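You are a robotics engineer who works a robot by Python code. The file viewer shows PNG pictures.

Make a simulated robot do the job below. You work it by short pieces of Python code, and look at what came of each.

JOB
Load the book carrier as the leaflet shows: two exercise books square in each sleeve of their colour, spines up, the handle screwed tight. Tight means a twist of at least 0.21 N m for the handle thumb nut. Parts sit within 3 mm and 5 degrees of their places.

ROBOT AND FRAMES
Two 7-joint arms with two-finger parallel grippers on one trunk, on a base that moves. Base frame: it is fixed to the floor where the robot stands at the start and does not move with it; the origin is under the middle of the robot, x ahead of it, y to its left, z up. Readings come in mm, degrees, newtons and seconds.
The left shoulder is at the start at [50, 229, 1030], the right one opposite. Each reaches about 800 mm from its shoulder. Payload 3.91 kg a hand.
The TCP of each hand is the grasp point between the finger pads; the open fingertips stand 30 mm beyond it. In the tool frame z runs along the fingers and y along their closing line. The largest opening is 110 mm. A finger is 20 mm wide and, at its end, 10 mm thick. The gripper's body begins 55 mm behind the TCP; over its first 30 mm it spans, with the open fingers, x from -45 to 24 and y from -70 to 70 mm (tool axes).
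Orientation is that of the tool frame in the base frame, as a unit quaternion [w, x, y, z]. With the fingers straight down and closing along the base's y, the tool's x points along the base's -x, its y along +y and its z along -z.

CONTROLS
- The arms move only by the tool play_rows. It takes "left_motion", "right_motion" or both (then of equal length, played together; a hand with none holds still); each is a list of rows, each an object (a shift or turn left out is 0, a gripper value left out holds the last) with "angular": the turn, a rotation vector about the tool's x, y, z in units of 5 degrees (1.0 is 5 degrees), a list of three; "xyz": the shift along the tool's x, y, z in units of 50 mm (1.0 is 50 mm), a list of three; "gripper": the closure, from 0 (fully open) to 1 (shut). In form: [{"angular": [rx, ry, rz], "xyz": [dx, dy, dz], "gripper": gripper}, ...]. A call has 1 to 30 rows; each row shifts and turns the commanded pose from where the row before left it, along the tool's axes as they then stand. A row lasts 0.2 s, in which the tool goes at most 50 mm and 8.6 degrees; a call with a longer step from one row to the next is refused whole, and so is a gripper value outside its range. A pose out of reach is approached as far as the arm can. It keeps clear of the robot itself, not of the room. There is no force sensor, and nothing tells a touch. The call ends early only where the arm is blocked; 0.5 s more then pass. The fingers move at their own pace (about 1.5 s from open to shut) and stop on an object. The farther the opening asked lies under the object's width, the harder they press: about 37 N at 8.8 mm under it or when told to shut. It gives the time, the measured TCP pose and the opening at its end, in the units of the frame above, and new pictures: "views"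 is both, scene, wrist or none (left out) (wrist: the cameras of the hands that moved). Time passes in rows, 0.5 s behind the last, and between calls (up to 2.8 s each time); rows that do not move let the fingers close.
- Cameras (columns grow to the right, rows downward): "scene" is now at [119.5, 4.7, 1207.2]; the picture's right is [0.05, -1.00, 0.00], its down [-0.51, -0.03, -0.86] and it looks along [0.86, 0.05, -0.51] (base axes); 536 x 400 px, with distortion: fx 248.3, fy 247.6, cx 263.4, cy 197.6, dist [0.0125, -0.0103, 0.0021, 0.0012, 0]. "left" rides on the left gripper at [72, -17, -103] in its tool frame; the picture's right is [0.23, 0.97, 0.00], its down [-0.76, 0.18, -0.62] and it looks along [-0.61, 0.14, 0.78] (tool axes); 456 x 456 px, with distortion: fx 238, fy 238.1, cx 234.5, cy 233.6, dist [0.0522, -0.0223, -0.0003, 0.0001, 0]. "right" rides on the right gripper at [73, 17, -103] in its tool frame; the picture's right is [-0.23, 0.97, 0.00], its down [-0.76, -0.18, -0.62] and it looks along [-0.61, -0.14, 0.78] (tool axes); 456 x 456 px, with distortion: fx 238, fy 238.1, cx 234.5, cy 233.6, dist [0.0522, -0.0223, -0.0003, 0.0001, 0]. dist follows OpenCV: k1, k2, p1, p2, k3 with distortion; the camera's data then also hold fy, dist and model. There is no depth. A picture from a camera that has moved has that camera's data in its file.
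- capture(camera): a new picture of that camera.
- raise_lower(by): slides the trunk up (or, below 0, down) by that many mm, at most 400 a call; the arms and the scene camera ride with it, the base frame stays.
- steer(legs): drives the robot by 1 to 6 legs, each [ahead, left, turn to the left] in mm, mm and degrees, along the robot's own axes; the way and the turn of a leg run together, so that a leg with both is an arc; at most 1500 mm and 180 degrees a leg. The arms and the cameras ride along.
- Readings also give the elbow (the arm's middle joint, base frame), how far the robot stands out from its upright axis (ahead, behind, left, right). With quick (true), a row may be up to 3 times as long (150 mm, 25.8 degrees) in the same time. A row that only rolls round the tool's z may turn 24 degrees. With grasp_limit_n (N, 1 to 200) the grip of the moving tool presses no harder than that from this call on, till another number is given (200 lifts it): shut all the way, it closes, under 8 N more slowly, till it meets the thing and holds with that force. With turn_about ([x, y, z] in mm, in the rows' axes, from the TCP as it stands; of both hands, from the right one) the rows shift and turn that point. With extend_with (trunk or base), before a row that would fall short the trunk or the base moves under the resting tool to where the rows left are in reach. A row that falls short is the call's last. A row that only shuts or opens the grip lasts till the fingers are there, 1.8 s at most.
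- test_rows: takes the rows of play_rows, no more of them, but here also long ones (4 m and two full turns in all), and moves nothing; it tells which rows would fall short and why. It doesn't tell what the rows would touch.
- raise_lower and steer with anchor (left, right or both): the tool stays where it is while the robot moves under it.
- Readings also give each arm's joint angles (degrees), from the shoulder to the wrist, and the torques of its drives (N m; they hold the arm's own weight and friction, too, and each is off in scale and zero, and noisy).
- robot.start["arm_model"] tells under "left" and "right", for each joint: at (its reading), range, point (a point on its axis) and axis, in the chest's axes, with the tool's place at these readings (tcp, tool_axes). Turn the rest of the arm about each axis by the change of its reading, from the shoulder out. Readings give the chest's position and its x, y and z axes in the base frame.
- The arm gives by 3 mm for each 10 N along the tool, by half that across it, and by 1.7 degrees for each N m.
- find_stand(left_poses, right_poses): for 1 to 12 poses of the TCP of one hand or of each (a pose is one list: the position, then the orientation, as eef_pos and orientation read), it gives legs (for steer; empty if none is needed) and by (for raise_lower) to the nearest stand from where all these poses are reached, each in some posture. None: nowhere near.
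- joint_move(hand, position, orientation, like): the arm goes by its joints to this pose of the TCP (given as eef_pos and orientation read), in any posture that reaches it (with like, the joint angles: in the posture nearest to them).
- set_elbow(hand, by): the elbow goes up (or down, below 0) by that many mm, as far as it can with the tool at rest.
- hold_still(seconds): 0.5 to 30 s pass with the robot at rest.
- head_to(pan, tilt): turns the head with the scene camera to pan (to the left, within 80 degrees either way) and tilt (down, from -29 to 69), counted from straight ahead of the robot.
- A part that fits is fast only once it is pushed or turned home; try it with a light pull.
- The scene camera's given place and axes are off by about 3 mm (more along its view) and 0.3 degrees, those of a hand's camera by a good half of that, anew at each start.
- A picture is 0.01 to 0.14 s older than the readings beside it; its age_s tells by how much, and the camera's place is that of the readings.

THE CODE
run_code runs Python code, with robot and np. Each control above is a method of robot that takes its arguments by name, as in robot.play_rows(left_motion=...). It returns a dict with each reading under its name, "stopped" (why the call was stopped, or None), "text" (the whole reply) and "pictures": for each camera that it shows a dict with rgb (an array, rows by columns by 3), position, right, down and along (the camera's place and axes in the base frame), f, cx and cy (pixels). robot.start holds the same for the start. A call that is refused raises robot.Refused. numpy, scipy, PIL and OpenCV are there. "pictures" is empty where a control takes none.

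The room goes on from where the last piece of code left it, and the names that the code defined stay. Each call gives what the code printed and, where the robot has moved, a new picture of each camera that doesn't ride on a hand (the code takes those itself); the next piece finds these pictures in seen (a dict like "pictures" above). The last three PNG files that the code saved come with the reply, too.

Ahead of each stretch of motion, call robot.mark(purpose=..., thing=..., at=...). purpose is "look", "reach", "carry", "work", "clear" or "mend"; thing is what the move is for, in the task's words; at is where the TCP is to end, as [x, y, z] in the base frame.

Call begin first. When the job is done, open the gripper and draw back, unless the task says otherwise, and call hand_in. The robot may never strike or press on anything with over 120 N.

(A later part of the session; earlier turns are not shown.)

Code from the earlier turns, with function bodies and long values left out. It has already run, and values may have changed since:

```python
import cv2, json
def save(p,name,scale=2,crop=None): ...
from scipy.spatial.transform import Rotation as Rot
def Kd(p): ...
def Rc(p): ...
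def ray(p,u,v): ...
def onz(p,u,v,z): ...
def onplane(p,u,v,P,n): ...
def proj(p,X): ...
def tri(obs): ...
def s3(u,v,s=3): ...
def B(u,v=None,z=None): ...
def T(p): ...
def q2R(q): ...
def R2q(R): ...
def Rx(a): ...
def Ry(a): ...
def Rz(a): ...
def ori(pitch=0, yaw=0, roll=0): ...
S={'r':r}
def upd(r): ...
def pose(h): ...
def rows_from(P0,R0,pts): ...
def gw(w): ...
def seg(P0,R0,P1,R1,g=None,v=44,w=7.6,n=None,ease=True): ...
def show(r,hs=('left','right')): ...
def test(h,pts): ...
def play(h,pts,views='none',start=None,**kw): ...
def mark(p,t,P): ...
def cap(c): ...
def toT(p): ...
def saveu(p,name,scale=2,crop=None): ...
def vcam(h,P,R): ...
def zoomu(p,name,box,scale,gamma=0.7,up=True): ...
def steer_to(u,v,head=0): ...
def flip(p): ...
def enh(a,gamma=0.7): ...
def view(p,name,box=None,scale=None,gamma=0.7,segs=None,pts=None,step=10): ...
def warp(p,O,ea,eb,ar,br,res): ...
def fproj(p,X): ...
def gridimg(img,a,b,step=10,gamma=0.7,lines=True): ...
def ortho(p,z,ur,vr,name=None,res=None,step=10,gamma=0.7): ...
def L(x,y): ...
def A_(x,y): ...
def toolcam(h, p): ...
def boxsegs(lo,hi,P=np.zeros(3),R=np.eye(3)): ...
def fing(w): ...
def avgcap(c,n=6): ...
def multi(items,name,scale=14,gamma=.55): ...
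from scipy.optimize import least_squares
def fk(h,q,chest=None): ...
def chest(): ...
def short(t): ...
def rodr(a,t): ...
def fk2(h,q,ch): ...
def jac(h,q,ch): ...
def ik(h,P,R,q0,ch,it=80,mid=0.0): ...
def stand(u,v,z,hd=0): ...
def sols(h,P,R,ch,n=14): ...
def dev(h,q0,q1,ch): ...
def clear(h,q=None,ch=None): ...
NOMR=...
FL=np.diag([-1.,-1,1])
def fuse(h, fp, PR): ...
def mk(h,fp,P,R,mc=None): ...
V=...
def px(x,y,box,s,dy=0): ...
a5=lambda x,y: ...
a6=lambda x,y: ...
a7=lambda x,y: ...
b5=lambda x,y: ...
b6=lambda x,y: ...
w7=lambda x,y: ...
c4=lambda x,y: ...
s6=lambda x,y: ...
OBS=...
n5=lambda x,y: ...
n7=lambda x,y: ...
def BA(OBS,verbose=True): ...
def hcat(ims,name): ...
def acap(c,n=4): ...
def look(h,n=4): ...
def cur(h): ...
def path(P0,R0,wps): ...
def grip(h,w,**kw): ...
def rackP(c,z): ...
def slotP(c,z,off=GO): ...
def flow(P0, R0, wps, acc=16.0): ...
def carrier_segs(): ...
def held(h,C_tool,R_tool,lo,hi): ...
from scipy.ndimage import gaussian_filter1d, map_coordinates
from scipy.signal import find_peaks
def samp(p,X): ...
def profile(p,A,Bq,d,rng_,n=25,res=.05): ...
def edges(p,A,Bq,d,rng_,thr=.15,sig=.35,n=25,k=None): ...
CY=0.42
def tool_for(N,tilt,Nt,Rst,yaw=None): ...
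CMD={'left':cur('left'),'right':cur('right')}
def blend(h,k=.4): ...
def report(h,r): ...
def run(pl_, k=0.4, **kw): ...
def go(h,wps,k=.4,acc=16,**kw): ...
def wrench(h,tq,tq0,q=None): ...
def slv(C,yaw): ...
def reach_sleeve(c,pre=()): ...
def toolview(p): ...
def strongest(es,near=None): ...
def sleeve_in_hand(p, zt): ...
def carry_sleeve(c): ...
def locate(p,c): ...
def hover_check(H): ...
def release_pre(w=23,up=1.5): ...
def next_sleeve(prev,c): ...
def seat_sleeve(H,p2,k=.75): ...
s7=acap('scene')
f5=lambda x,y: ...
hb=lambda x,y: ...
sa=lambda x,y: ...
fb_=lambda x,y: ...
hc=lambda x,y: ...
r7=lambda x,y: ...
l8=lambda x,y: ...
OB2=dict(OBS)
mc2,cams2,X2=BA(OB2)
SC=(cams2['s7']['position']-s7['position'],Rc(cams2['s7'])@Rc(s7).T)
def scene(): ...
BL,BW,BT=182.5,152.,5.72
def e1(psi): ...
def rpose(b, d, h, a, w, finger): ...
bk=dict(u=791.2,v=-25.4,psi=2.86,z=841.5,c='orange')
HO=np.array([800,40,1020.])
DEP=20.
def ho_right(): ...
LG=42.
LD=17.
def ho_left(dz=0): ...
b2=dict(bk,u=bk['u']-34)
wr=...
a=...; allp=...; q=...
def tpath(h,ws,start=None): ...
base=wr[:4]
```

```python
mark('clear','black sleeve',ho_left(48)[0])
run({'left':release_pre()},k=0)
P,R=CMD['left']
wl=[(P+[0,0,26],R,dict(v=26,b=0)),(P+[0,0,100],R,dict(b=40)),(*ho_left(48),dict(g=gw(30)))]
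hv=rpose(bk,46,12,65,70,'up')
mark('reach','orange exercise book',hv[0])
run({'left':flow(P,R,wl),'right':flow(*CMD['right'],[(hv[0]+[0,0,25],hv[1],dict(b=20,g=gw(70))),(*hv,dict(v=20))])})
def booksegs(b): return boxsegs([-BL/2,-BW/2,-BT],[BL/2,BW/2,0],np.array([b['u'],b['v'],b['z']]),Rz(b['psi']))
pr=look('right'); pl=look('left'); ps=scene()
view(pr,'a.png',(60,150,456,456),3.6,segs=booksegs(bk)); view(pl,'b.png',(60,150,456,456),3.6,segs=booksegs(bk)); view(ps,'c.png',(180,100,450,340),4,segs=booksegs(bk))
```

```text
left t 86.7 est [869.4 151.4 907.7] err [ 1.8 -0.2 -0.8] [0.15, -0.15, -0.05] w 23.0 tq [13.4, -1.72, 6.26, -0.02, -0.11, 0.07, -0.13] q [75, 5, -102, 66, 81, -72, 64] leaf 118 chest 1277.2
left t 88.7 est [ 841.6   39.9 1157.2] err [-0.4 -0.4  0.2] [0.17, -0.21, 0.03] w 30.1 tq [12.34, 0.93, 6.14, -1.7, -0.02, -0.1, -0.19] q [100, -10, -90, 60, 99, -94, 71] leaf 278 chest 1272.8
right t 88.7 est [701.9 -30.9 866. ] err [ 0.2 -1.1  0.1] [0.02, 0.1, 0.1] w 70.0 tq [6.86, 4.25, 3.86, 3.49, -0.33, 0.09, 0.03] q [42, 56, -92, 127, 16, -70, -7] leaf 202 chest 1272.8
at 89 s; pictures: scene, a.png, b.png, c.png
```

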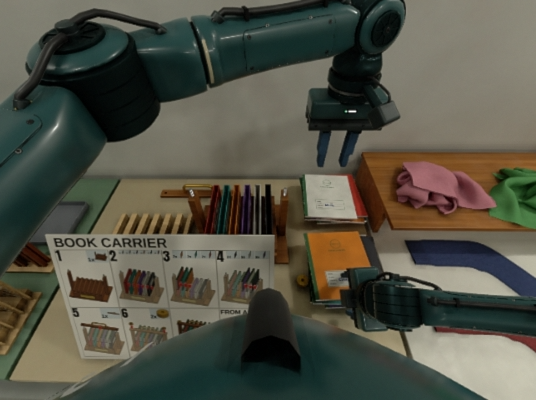

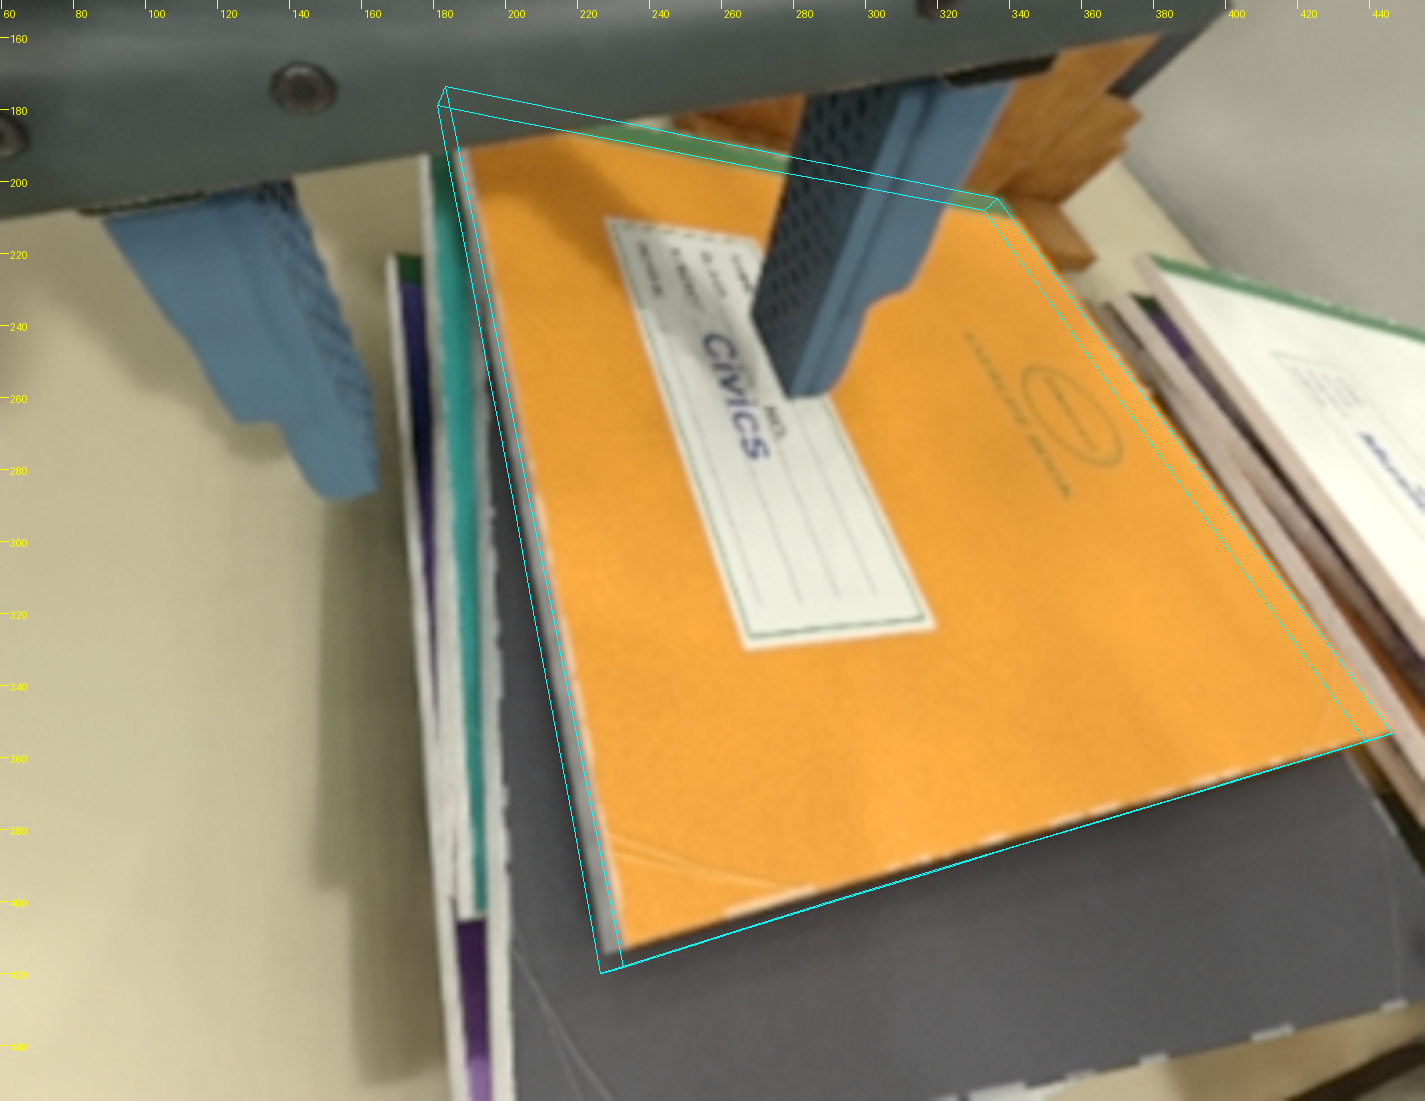

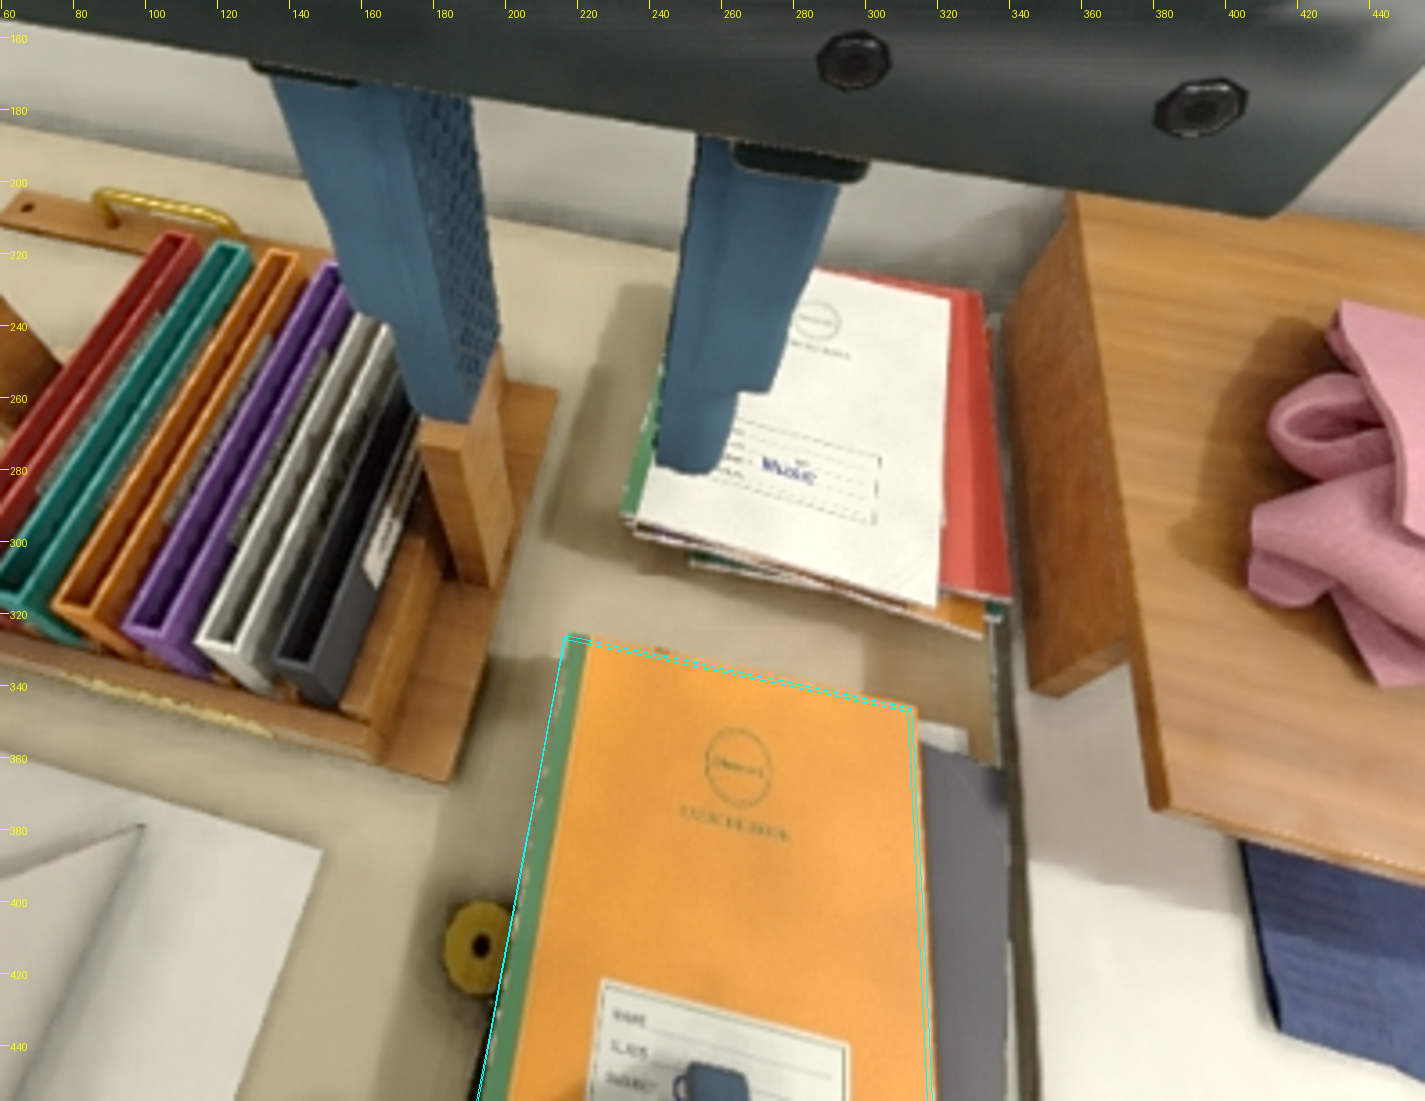

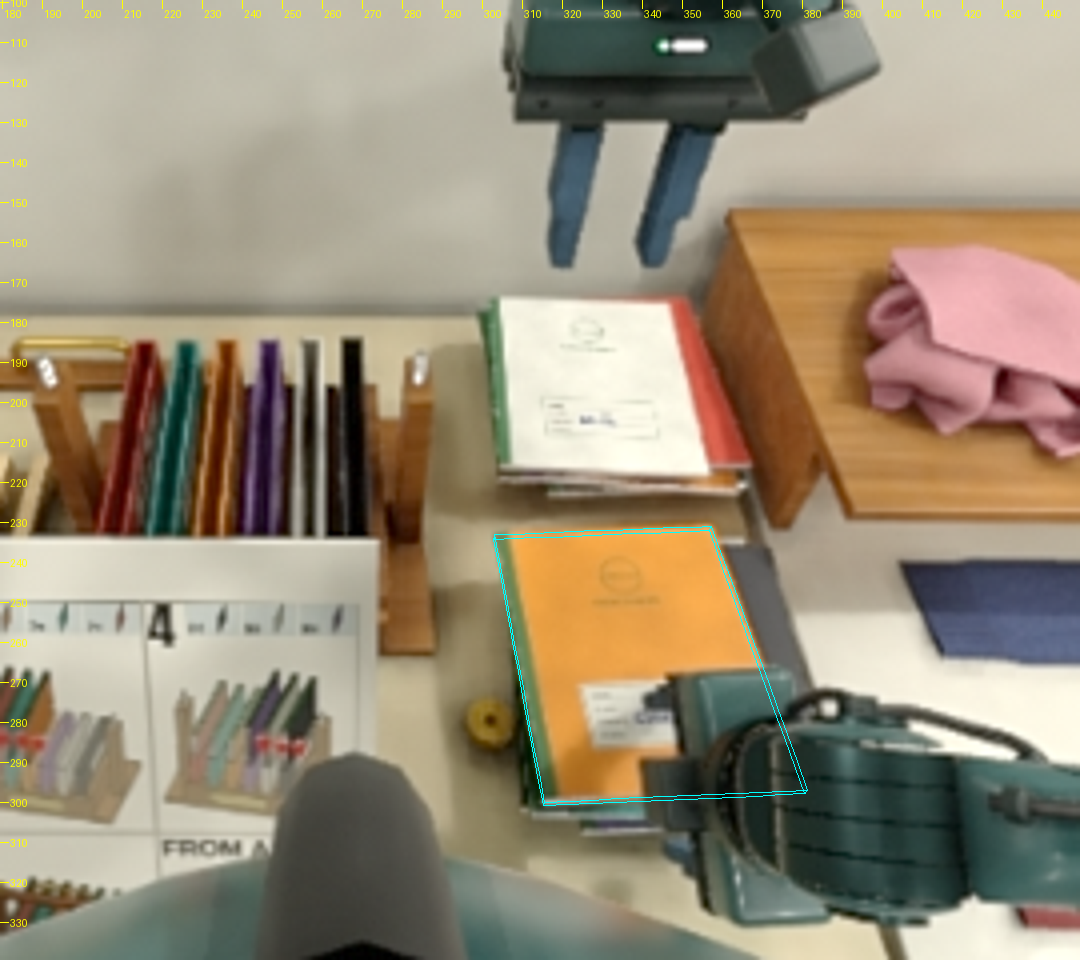

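```python
def gripmask(p):
    # True where the hand's own parts cover the picture
    h=p['h']; w=p.get('w',S['r'][h+'_grip_width']); m=np.zeros((456,456),np.uint8); c=toolview(p)
    poly=[(-5,-5),(460,-5),(460,226),(412,215),(20,154),(-5,130)] if h=='left' else [(-5,-5),(460,-5),(460,130),(400,166),(35,220),(-5,225)]
    if h=='left' and w<60: poly=[(-5,-5),(460,-5),(460,165),(414,214),(20,154),(-5,130)]
    cv2.fillPoly(m,[np.array(poly,np.int32)],1)
    import itertools
    for s_ in (1,-1):
        for lo,hi in (([-11,w/2-1,0],[11,w/2+11,31]),([-11,w/2-1,-55],[11,w/2+16,4])):
            X=np.array(list(itertools.product(*zip(lo,hi))),float)*[1,s_,1]; cv2.fillConvexPoly(m,cv2.convexHull(fproj(c,X).astype(np.int32)),1)
    return cv2.dilate(m,np.ones((5,5),np.uint8))>0
def edge_obs(p,A,Bq,n=14,search=6,mask=None,inside=None,trim=.06):
    A,Bq=np.array(A,float),np.array(Bq,float); ts=np.linspace(trim,1-trim,n); X=A+ts[:,None]*(Bq-A); uv=fproj(p,X); tg=fproj(p,X+(Bq-A)*.01)-uv
    tg/=np.linalg.norm(tg,axis=1)[:,None]; nr=np.stack([-tg[:,1],tg[:,0]],1); Hh,Ww=p['rgb'].shape[:2]; out=[]; s=np.arange(-search-2,search+2.01,.1); img=p['rgb'].astype(np.float32)
    for i in range(n):
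        if (X[i]-p['position'])@p['along']<20: continue
        if inside is not None and (fproj(p,X[i]+inside)[0]-uv[i])@nr[i]>0: nr[i]*=-1
        Q=uv[i]+s[:,None,None]*nr[i]+np.array([-1.5,0,1.5])[None,:,None]*tg[i]
        if Q.min()<1 or Q[...,0].max()>Ww-2 or Q[...,1].max()>Hh-2: continue
        if mask is not None and mask[Q[...,1].astype(int),Q[...,0].astype(int)].any(): continue
        c=np.stack([map_coordinates(img[...,k],[Q[...,1],Q[...,0]],order=1).mean(1) for k in range(3)],1)
        g=np.linalg.norm(gaussian_filter1d(c,6,axis=0,order=1),axis=1)*10; g[:20]=0;g[-20:]=0
        pk,_=find_peaks(g,height=max(5,.33*g.max()))
        if len(pk)==0: continue
        j=pk[0] if inside is not None else pk[np.argmax(g[pk]*np.exp(-(s[pk]/search)**2))]
        out.append((ts[i],uv[i]+s[j]*nr[i],nr[i].copy()))
    return out
def bcorners(b): return [np.array([b['u'],b['v'],b['z']])+Rz(b['psi'])@[x*BL/2,y*BW/2,0] for x,y in ((-1,-1),(1,-1),(1,1),(-1,1))]
def fitbook(b,views,free=('u','v','psi'),searches=(7,3),masks=None,quiet=False):
    b=dict(b); masks=masks or [gripmask(p) if 'h' in p else None for p in views]
    for sr in searches:
        c=bcorners(b); obs=[]
        for p,m in zip(views,masks):
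            for k in range(4):
                ins=None if k==2 else (np.array([b['u'],b['v'],b['z']])-(c[k]+c[(k+1)%4])/2)*.02
                if k==2:   # use the clear border of the spine's green strip
                    off=-Rz(b['psi'])@[0,STRIP,0]; o_=edge_obs(p,c[2]+off,c[3]+off,search=sr,mask=m,inside=off*.1)
                else: o_=edge_obs(p,c[k],c[(k+1)%4],search=sr,mask=m,inside=ins)
                obs+=[(p,k)+o for o in o_]
        def f(x):
            bb=dict(b,**dict(zip(free,x))); cc=bcorners(bb); off=-Rz(bb['psi'])@[0,STRIP,0]
            return np.array([(fproj(p,cc[k]+t*(cc[(k+1)%4]-cc[k])+(off if k==2 else 0))[0]-q)@n for p,k,t,q,n in obs])
        res=least_squares(f,[b[k] for k in free],loss='cauchy',f_scale=.5); b.update(zip(free,map(float,res.x)))
    if not quiet: print('book',{k:(round(v,2) if k!='c' else v) for k,v in b.items()},'edges',[(sum(1 for o in obs if o[1]==k),round(float(np.median([e for e,o in zip(res.fun,obs) if o[1]==k] or [0])),2)) for k in range(4)],'mad',round(float(np.median(abs(res.fun))),2))
    return b
STRIP=9.3
b_r=fitbook(bk,[pr],('u','v','psi','z')); b_l=fitbook(bk,[pl]); 
c=bcorners(b_l); print(edges(pl,c[2]+[-20,0,0],c[3]+[60,2,0],[0,1,0],(-15,6)))
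print('stack fronts',[(round(z,1),edges(pr,[0,-35,z],[0,-25,z],[1,0,0],(680,706))) for z in (841.5,830)])
view(pr,'a.png',(150,170,456,456),4,segs=booksegs(b_r))
```

```text
book {'u': 791.94, 'v': -24.62, 'psi': 2.43, 'z': 842.09, 'c': 'orange'} edges [(14, -0.01), (14, -0.07), (0, 0.0), (11, -0.02)] mad 0.11
book {'u': 792.44, 'v': -26.76, 'psi': 2.47, 'z': 841.5, 'c': 'orange'} edges [(9, -0.09), (14, -0.0), (11, -0.1), (0, 0.0)] mad 0.1
[(-9.35, -31), (-1.95, 8), (0.15, -13)]
stack fronts [(841.5, [(681.4, 53), (683.3, -79), (687.25, 56), (694.55, 20), (696.75, -43), (698.55, 54), (701.1, 41)]), (830, [(681.0, -12), (685.2, 49), (687.15, -71), (691.2, 49), (698.65, 20), (701.3, -38), (704.25, 47)])]
at 89 s; pictures: a.png
```

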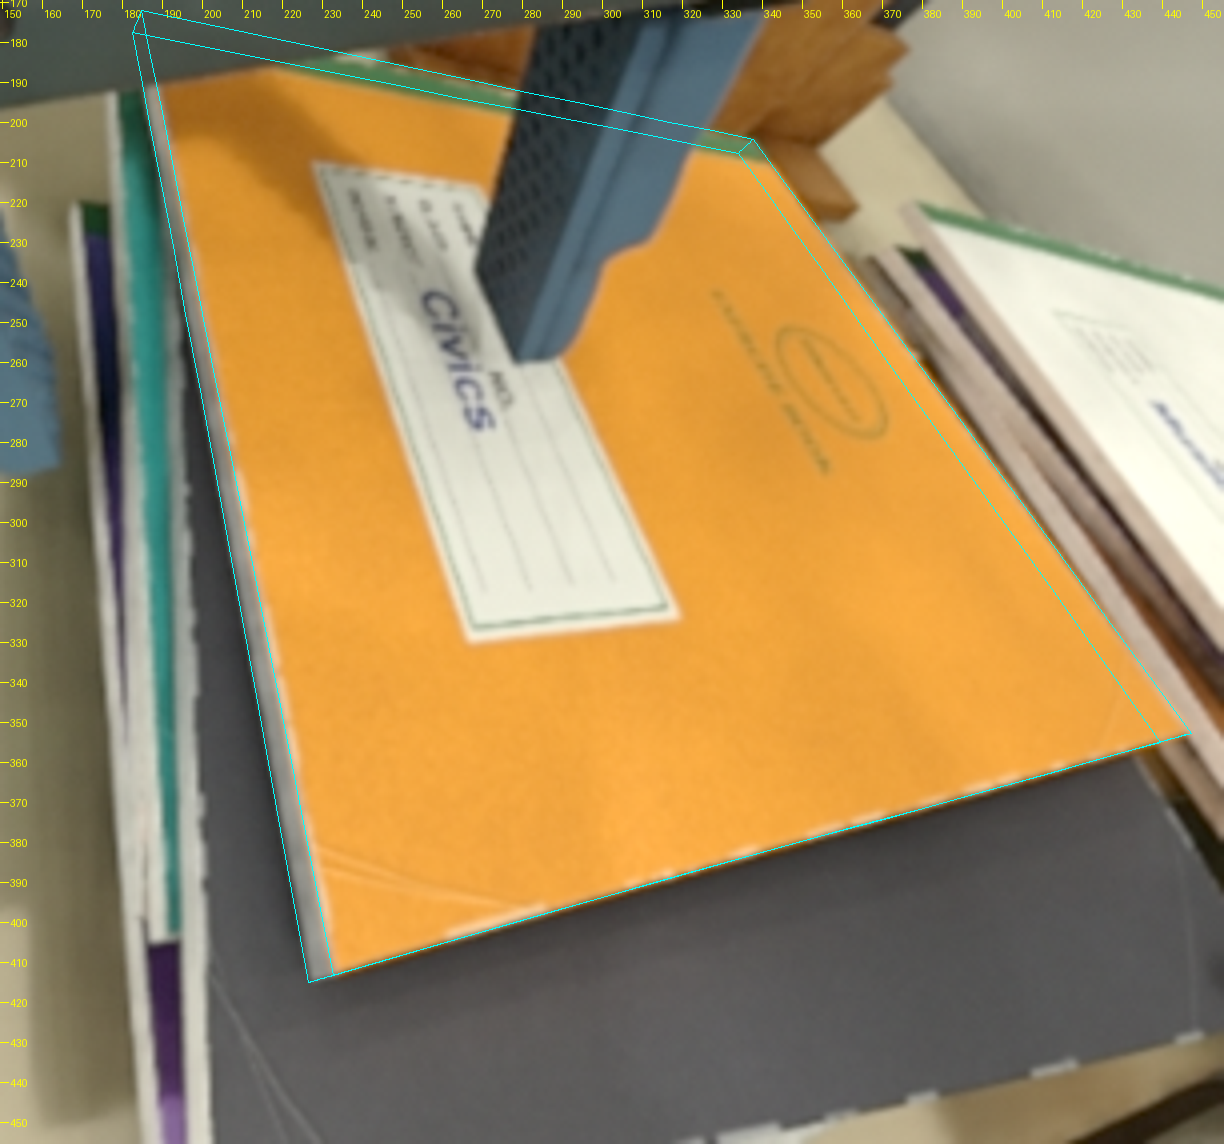

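```python
bk=b_r; CMD['right']=(pr['P'],pr['R']); tq0=np.array(S['r']['right_joint torques'])
def chain(a,ws):
    pts=[]
    for w in ws:
        g=w[2] if len(w)>2 else None; sg=seg(*a,*w[0],g=g,n=w[1],ease=False); pts+=sg; a=w[0]
    return pts
b2=dict(bk); b2['u']-=35*np.cos(np.radians(bk['psi'])); b2['v']-=35*np.sin(np.radians(bk['psi']))
w2=rpose(b2,46,-2,65,70,'up'); mark('work','orange exercise book',w2[0])
r=run({'right':chain(CMD['right'],[(rpose(bk,46,2,65,70,'up'),1),(rpose(bk,46,-2,65,70,'up'),1),(rpose(bk,42,-2,65,70,'up'),1),(w2,3)])},k=0)
print(wrench('right',r['right_joint torques'],tq0))
pr=look('right'); bn=fitbook(b2,[pr],('u','v','psi')); view(pr,'a.png',(60,150,456,456),3.6,segs=booksegs(bn))
ps=scene(); view(ps,'c.png',(280,210,420,340),6,segs=booksegs(bn))
```

```text
right t 90.4 est [669.5 -29.  853.9] err [2.1 0.9 1.4] [0.16, -0.97, 0.0] w 70.6 tq [3.04, 4.34, 0.83, 3.55, 0.77, -0.02, 0.09] q [37, 56, -95, 129, 7, -71, -2] leaf 213 chest 1275.4
[ 7.2 -0.   4.3  0.1  0.4  0.1]
book {'u': 759.64, 'v': -25.84, 'psi': 2.39, 'z': 842.09, 'c': 'orange'} edges [(13, -0.02), (13, 0.69), (1, 1.16), (10, 0.26)] mad 0.58
at 90 s; pictures: scene, a.png, c.png
```

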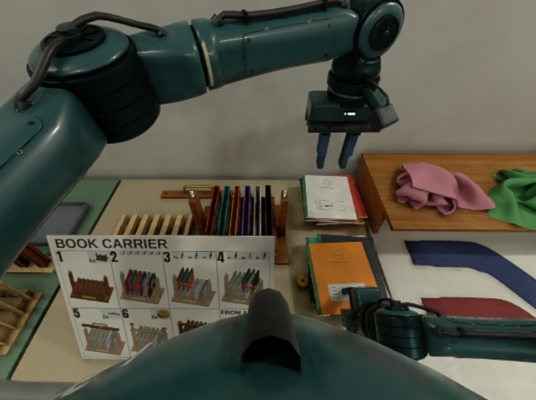

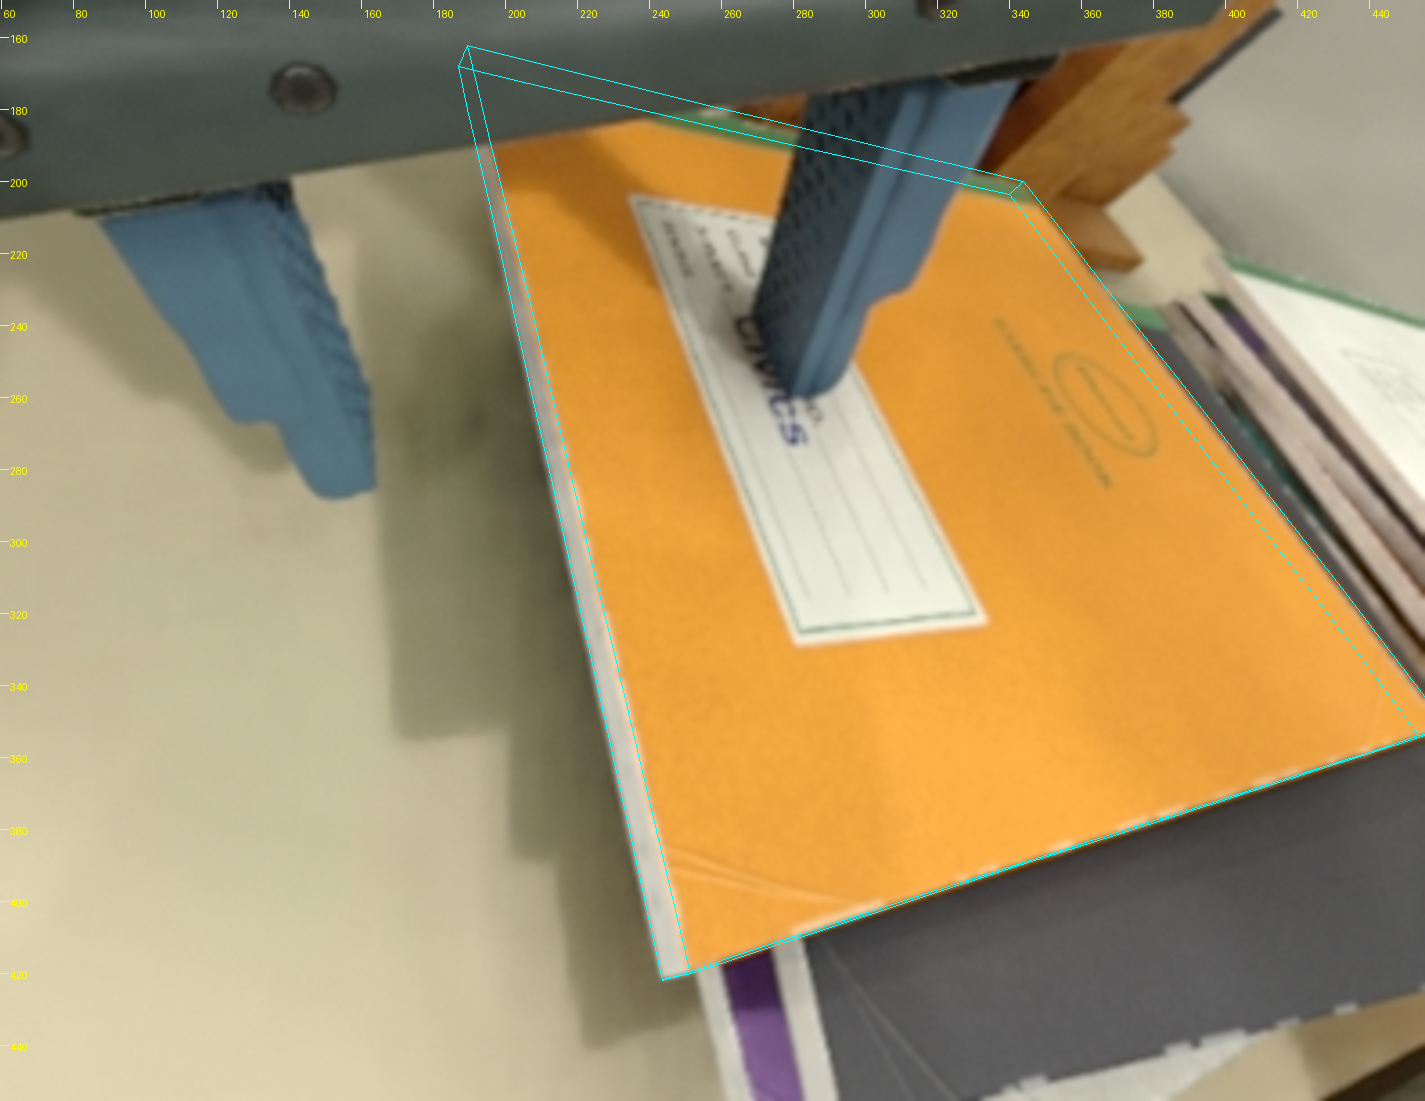

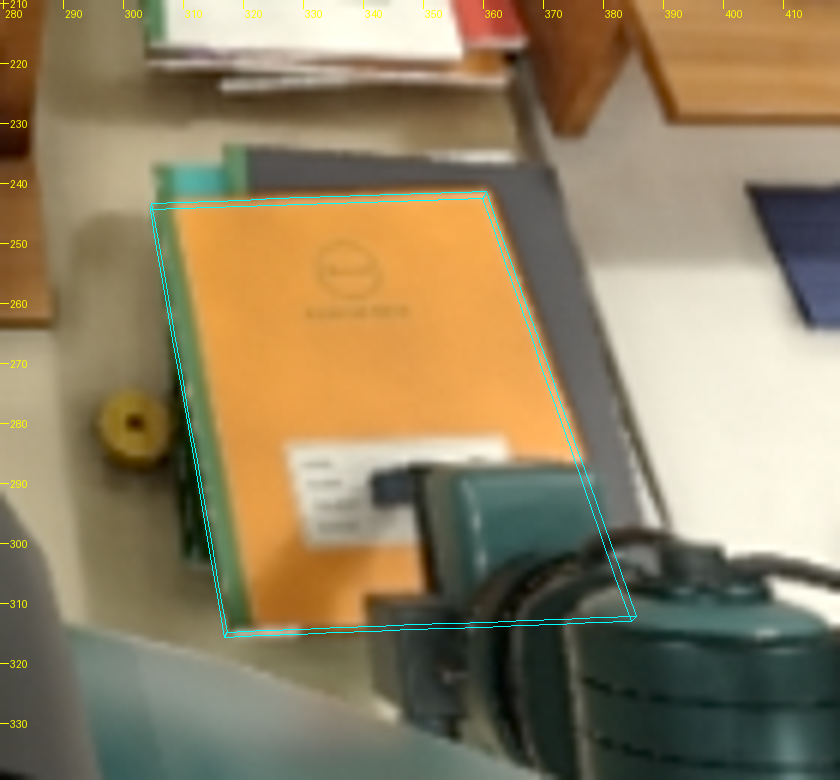

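```python
def scoop_pts(a0pose,b,d0,a0,w0,a1=20,w1=26,d1=19,n=6):
    dl0=d0-w0*np.sin(np.radians(a0)); hl0=3-w0*np.cos(np.radians(a0)); hl1=-(BT+d1*np.tan(np.radians(a1))+3.5)
    pts=[(*rpose(b,d0,3,a0,w0,'up'),None)]; wp=w0
    for s in np.linspace(0,1,n+1)[1:]:
        w=w0+(w1-w0)*s; pts.append((*rpose(b,dl0+(d1-dl0)*s**1.3,hl0+(hl1-hl0)*s,a0+(a1-a0)*s,w,'low'),gw(w0+(w1-w0)*max(0,s*n-.5)/(n-.5))))
    return pts
bn['u']+=.3
pts=scoop_pts(CMD['right'],bn,43.5,65,70)
mark('reach','orange exercise book',pts[-1][0])
run({'right':pts},k=.4)
pr=look('right'); view(pr,'a.png',(60,150,456,456),3.6,segs=booksegs(bn))
```

```text
right t 92.1 est [662.7 -28.3 850.4] err [-1.3  1.6  2. ] [-0.13, 4.12, -0.17] w 26.4 tq [4.13, 4.67, 2.23, 4.33, -0.67, -0.33, -0.01] q [20, 51, -102, 117, -56, -80, 24] leaf 239 chest 1275.3
at 92 s; pictures: scene, a.png
```

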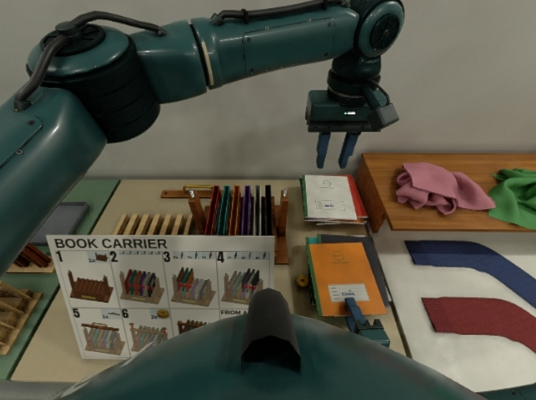

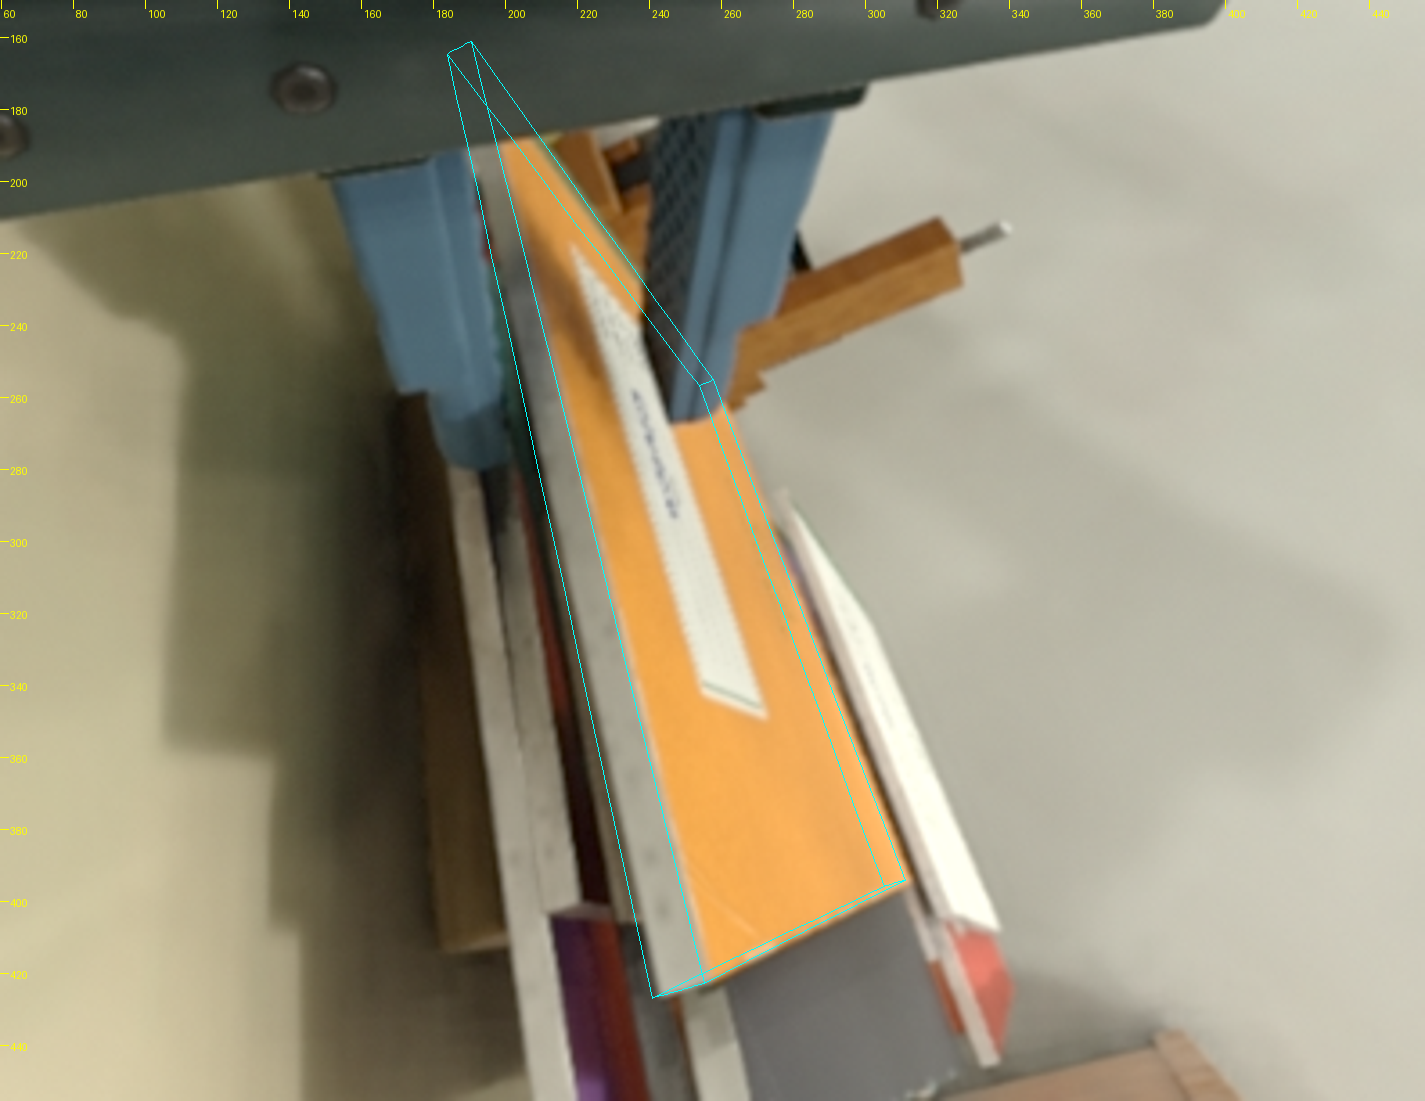

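```python
print(S['r']['text'])
p0=flip(cap('right')); print(np.degrees(Rot.from_matrix(Rc(p0)@FL@NOMR['right'].T@pose('right')[1].T).as_rotvec()), p0['age_s'])
print(robot.test_rows(right_motion=[{'xyz':[0,0,0]}])['text'])
print(fk2('right',S['r']['right_joint angles'],chest())[2])
```

```text
time: 92.1
left_eef_pos: [826.6, -164.1, 1156.5]
left_orientation: [0.003, 0.118, 0.993, 0.0]
left_grip_width: 30.1
left_joint angles: [99.4, -10.2, -89.6, 60.3, 98.4, -93.5, 71.1]
left_joint torques: [12.23, -0.04, 6.01, -2.06, -0.02, 0.06, -0.16]
left_elbow: [775.6, 133.6, 1324.0]
right_eef_pos: [636.4, -188.1, 850.5]
right_orientation: [0.344, -0.529, 0.651, -0.422]
right_grip_width: 26.4
right_joint angles: [20.4, 51.0, -102.0, 116.6, -55.9, -79.8, 24.0]
right_joint torques: [4.13, 4.67, 2.23, 4.33, -0.67, -0.33, -0.01]
right_elbow: [408.0, -407.0, 1078.0]
right hand out of reach, approached as far as the arm can: row 7 (row 7: the arm would meet the robot's body; short by 3.0 mm and 4.0 degrees)
right joints allow a turn about the tool's z of: [160.0, -210.0]
trunk travel left (down, up): [-496.0, 7.0]
robot x, y, heading: [401.1, 64.5, -14.3]
stands out: [511.0, 295.0, 295.0, 521.0]
chest position: [403.6, 65.6, 1275.3]
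chest axes: [[0.9705, -0.2411, -0.0001], [0.2411, 0.9705, 0.0], [0.0001, 0.0, 1.0]]
head pan, tilt: [0.1, 47.9]
[-0.1  0.2 -0.1] 0.018
every row is in reach
[[ 425.9   -3.3 1275.3]
 [ 425.9  -67.7 1275.3]
 [ 446.4 -139.9 1220.4]
 [ 495.5 -296.2 1076.7]
 [ 496.6 -218.3 1017.1]
 [ 489.2  -35.1  927.8]
 [ 539.4  -33.1  905.4]]
at 92 s; pictures: scene
```

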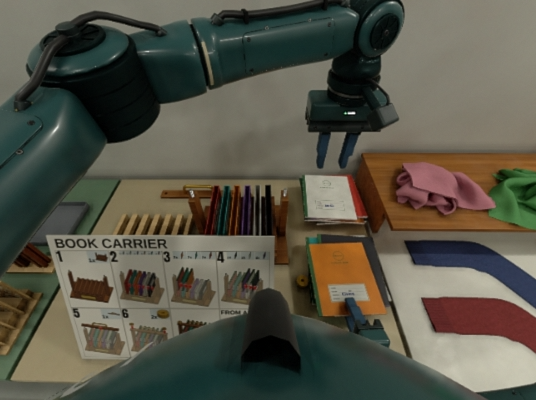

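```python
CMD['right']=cur('right')
def trows(pl_):
    n=max(len(v) for v in pl_.values()); rows={}
    for h,pts in pl_.items():
        pts=list(pts)+[(pts[-1][0],pts[-1][1],None)]*(n-len(pts)); rows[h+'_motion']=rows_from(*CMD[h],pts)[:30]
    return robot.test_rows(**rows)['text']
def hand_at(b,du,h,a,dv=0,yaw=0): 
    P,R=rpose(b,19+du,h,a,0,'low'); return P+[0,dv,0],Rz(yaw)@R
print(CMD['right'][0],hand_at(bn,0,-3,24)[0])
for du,h,a,dv in [(0,-3,20,0),(0,-3,15,0),(3,20,20,0),(3,20,15,0),(10,25,12,0),(20,25,10,0),(30,25,8,0),(5,40,18,0),(10,50,18,0),(3,20,15,-15),(3,20,10,-25)]:
    print(du,h,a,dv,trows({'right':seg(*CMD['right'],*hand_at(bn,du,h,a,dv),v=10,w=3,ease=False)})[:120])
```

```text
[662.7 -28.3 850.4] [660.4 -30.  851.3]
0 -3 20 0 every row is in reach
0 -3 15 0 every row is in reach
3 20 20 0 every row is in reach
3 20 15 0 right hand would fall short: row 1, 2 (row 1: the arm would meet the robot's body; short by 4.0 mm and 2.0 degrees; anot
10 25 12 0 right hand would fall short: row 1, 2 (row 1: the arm would meet the robot's body; short by 4.0 mm and 2.0 degrees; anot
20 25 10 0 every row is in reach
30 25 8 0 every row is in reach
5 40 18 0 every row is in reach
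10 50 18 0 every row is in reach
3 20 15 -15 every row is in reach
3 20 10 -25 every row is in reach
at 92 s; pictures: scene
```

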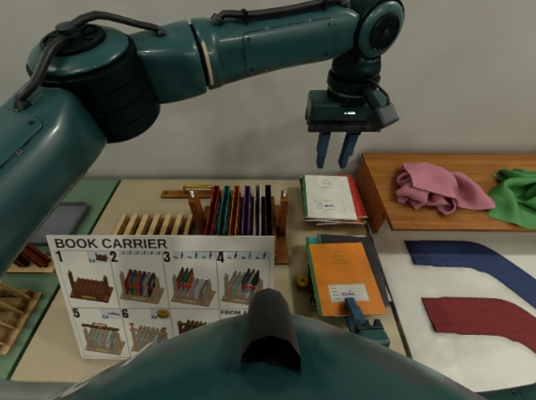

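```python
def run(pl_,k=.4,**kw):
    n=max(len(v) for v in pl_.values()); rows={}
    for h,pts in pl_.items():
        pts=list(pts)+[(pts[-1][0],pts[-1][1],None)]*(n-len(pts)); rows[h]=rows_from(*CMD[h],pts)
    t=robot.test_rows(**{h+'_motion':rows[h][:30] for h in rows})['text']
    if 'every row is in reach' not in t or 'short' in t: raise RuntimeError('not played: '+t)
    for i in range(0,n,30):
        r=upd(robot.play_rows(**{h+'_motion':rows[h][i:i+30] for h in rows},**kw))
        if r['stopped'] or 'out of reach' in r['text']:
            print('STOPPED',r['text'])
            for h in pl_: CMD[h]=cur(h)
            raise RuntimeError('stopped')
    for h,pts in pl_.items():
        CMD[h]=(pts[-1][0],pts[-1][1]); report(h,r)
        if k: blend(h,k)
    return r
mark('carry','orange exercise book',ho_right()[0])
grip('right',0,grasp_limit_n=32)
go('right',[(*hand_at(bn,10,35,17),dict(b=15,v=25)),(*hand_at(bn,60,65,4),dict(v=40))])
pr=look('right'); pl=look('left'); ps=scene()
def book_frame(b): return np.array([b['u'],b['v'],b['z']-BT/2])-e1(b['psi'])*BL/2,Rz(b['psi'])   # middle of the near edge, axes (along, to spine, cover normal)
# book in the right tool frame: along = z, to spine = -x, cover normal = -y
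BIN=(np.array([0,0,30-19.]),np.array([[0,-1,0],[0,0,-1],[1,0,0.]]))
def held_book(h,BIN,PR=None):
    P,R=PR or cur(h); return boxsegs([0,-BW/2,-BT/2],[BL,BW/2,BT/2],P+R@BIN[0],R@BIN[1])
sg=held_book('right',BIN)
view(pr,'a.png',(60,150,456,456),3,segs=sg); view(pl,'b.png',(160,200,456,456),4,segs=sg); view(ps,'c.png',(280,190,440,340),6,segs=sg)
```

```text
right grip 13.8 t 93.1 None
right t 94.8 est [718.1 -27.9 910.1] err [ 0.3 -0.3  0.9] [0.19, 0.06, -0.11] w 4.6 tq [4.74, 4.06, 2.79, 4.46, -1.17, -0.73, 0.08] q [24, 50, -100, 113, -70, -84, 28] leaf 217 chest 1276.6
at 95 s; pictures: scene, a.png, b.png, c.png
```

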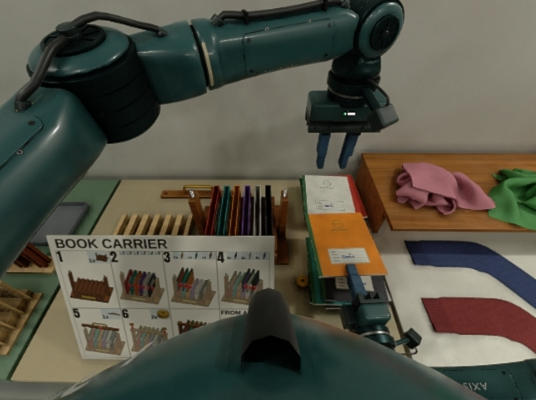

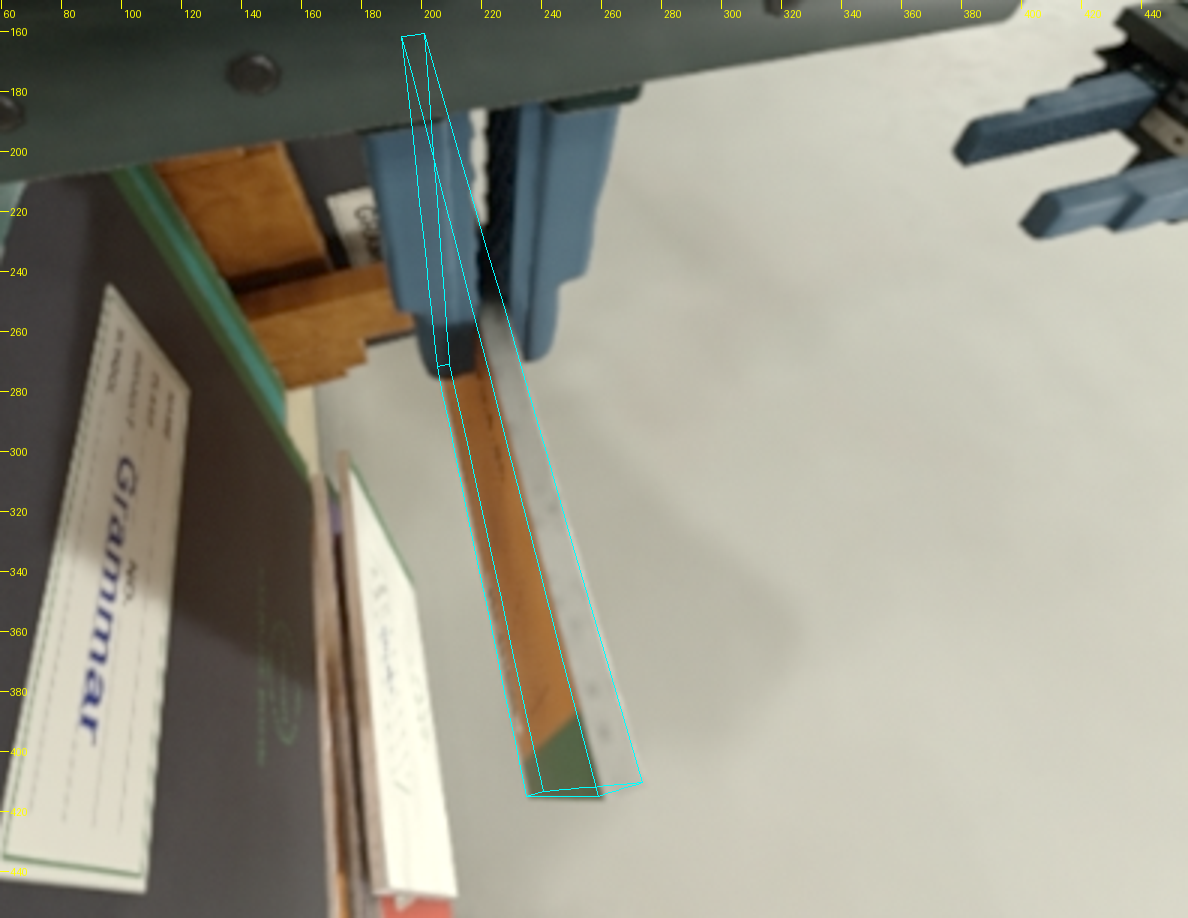

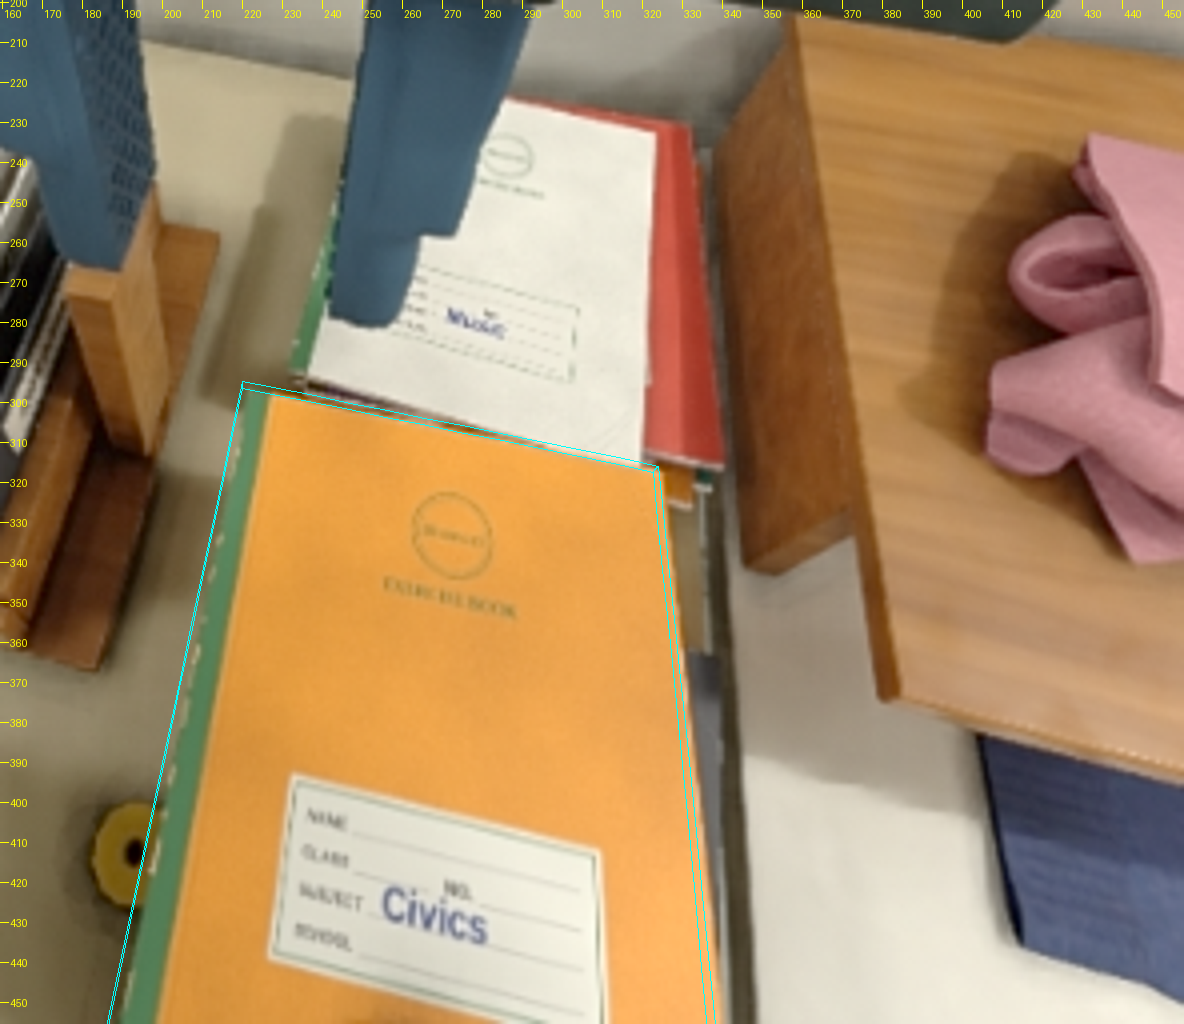

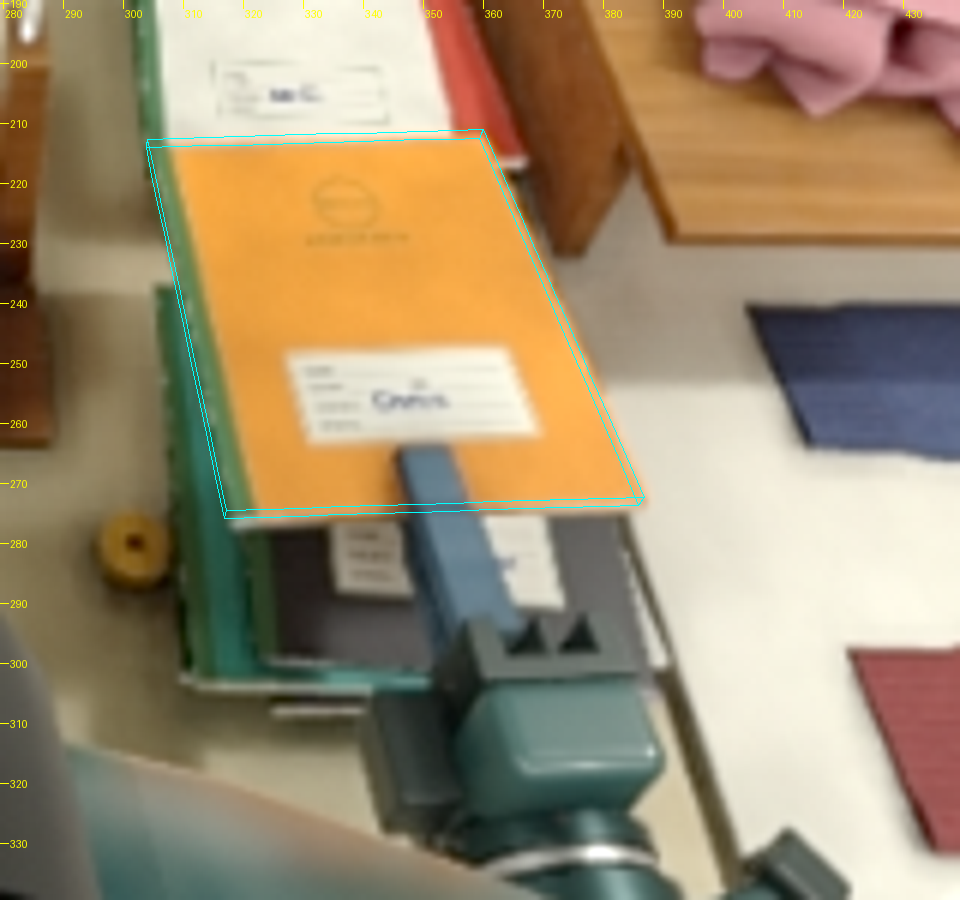

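```python
BIN=(np.array([0,0,30-21.5]),BIN[1])
RUP=Rz(CY)@np.array([[1,0,0],[0,0,-1],[0,1,0.]])   # book upright: along u, spine up, cover to the right
def tool_at(BIN,P,Rb): R=Rb@BIN[1].T; return np.array(P,float)-R@BIN[0],R
def to_handover(BIN):
    Ph,Rh=tool_at(BIN,HO,RUP); P,R=CMD['right']
    Rm=R@Rot.from_rotvec(.35*Rot.from_matrix(R.T@Rh).as_rotvec()).as_matrix()
    return [(np.array([Ph[0]-5 if P[0]<800 else (P[0]+Ph[0])/2,P[1]+.2*(Ph[1]-P[1]),975]),Rm,dict(b=60)),(Ph,Rh)]
go('right',to_handover(BIN))
pr=look('right'); pl=look('left'); ps=scene(); sg=held_book('right',BIN)
view(pr,'a.png',(120,150,400,456),3.5,segs=sg); view(pl,'b.png',(100,150,456,456),4,segs=sg); view(ps,'c.png',(270,100,460,340),4.5,segs=sg)
```

```text
right t 98.0 est [ 790.8   40.2 1018.9] err [-0.7  0.3 -1.1] [-0.12, -0.1, 0.07] w 4.6 tq [6.79, 2.84, 4.25, 5.51, -1.14, 0.01, 0.12] q [25, 40, -80, 122, -59, -79, 93] leaf 150 chest 1276.9
at 98 s; pictures: scene, a.png, b.png, c.png
```

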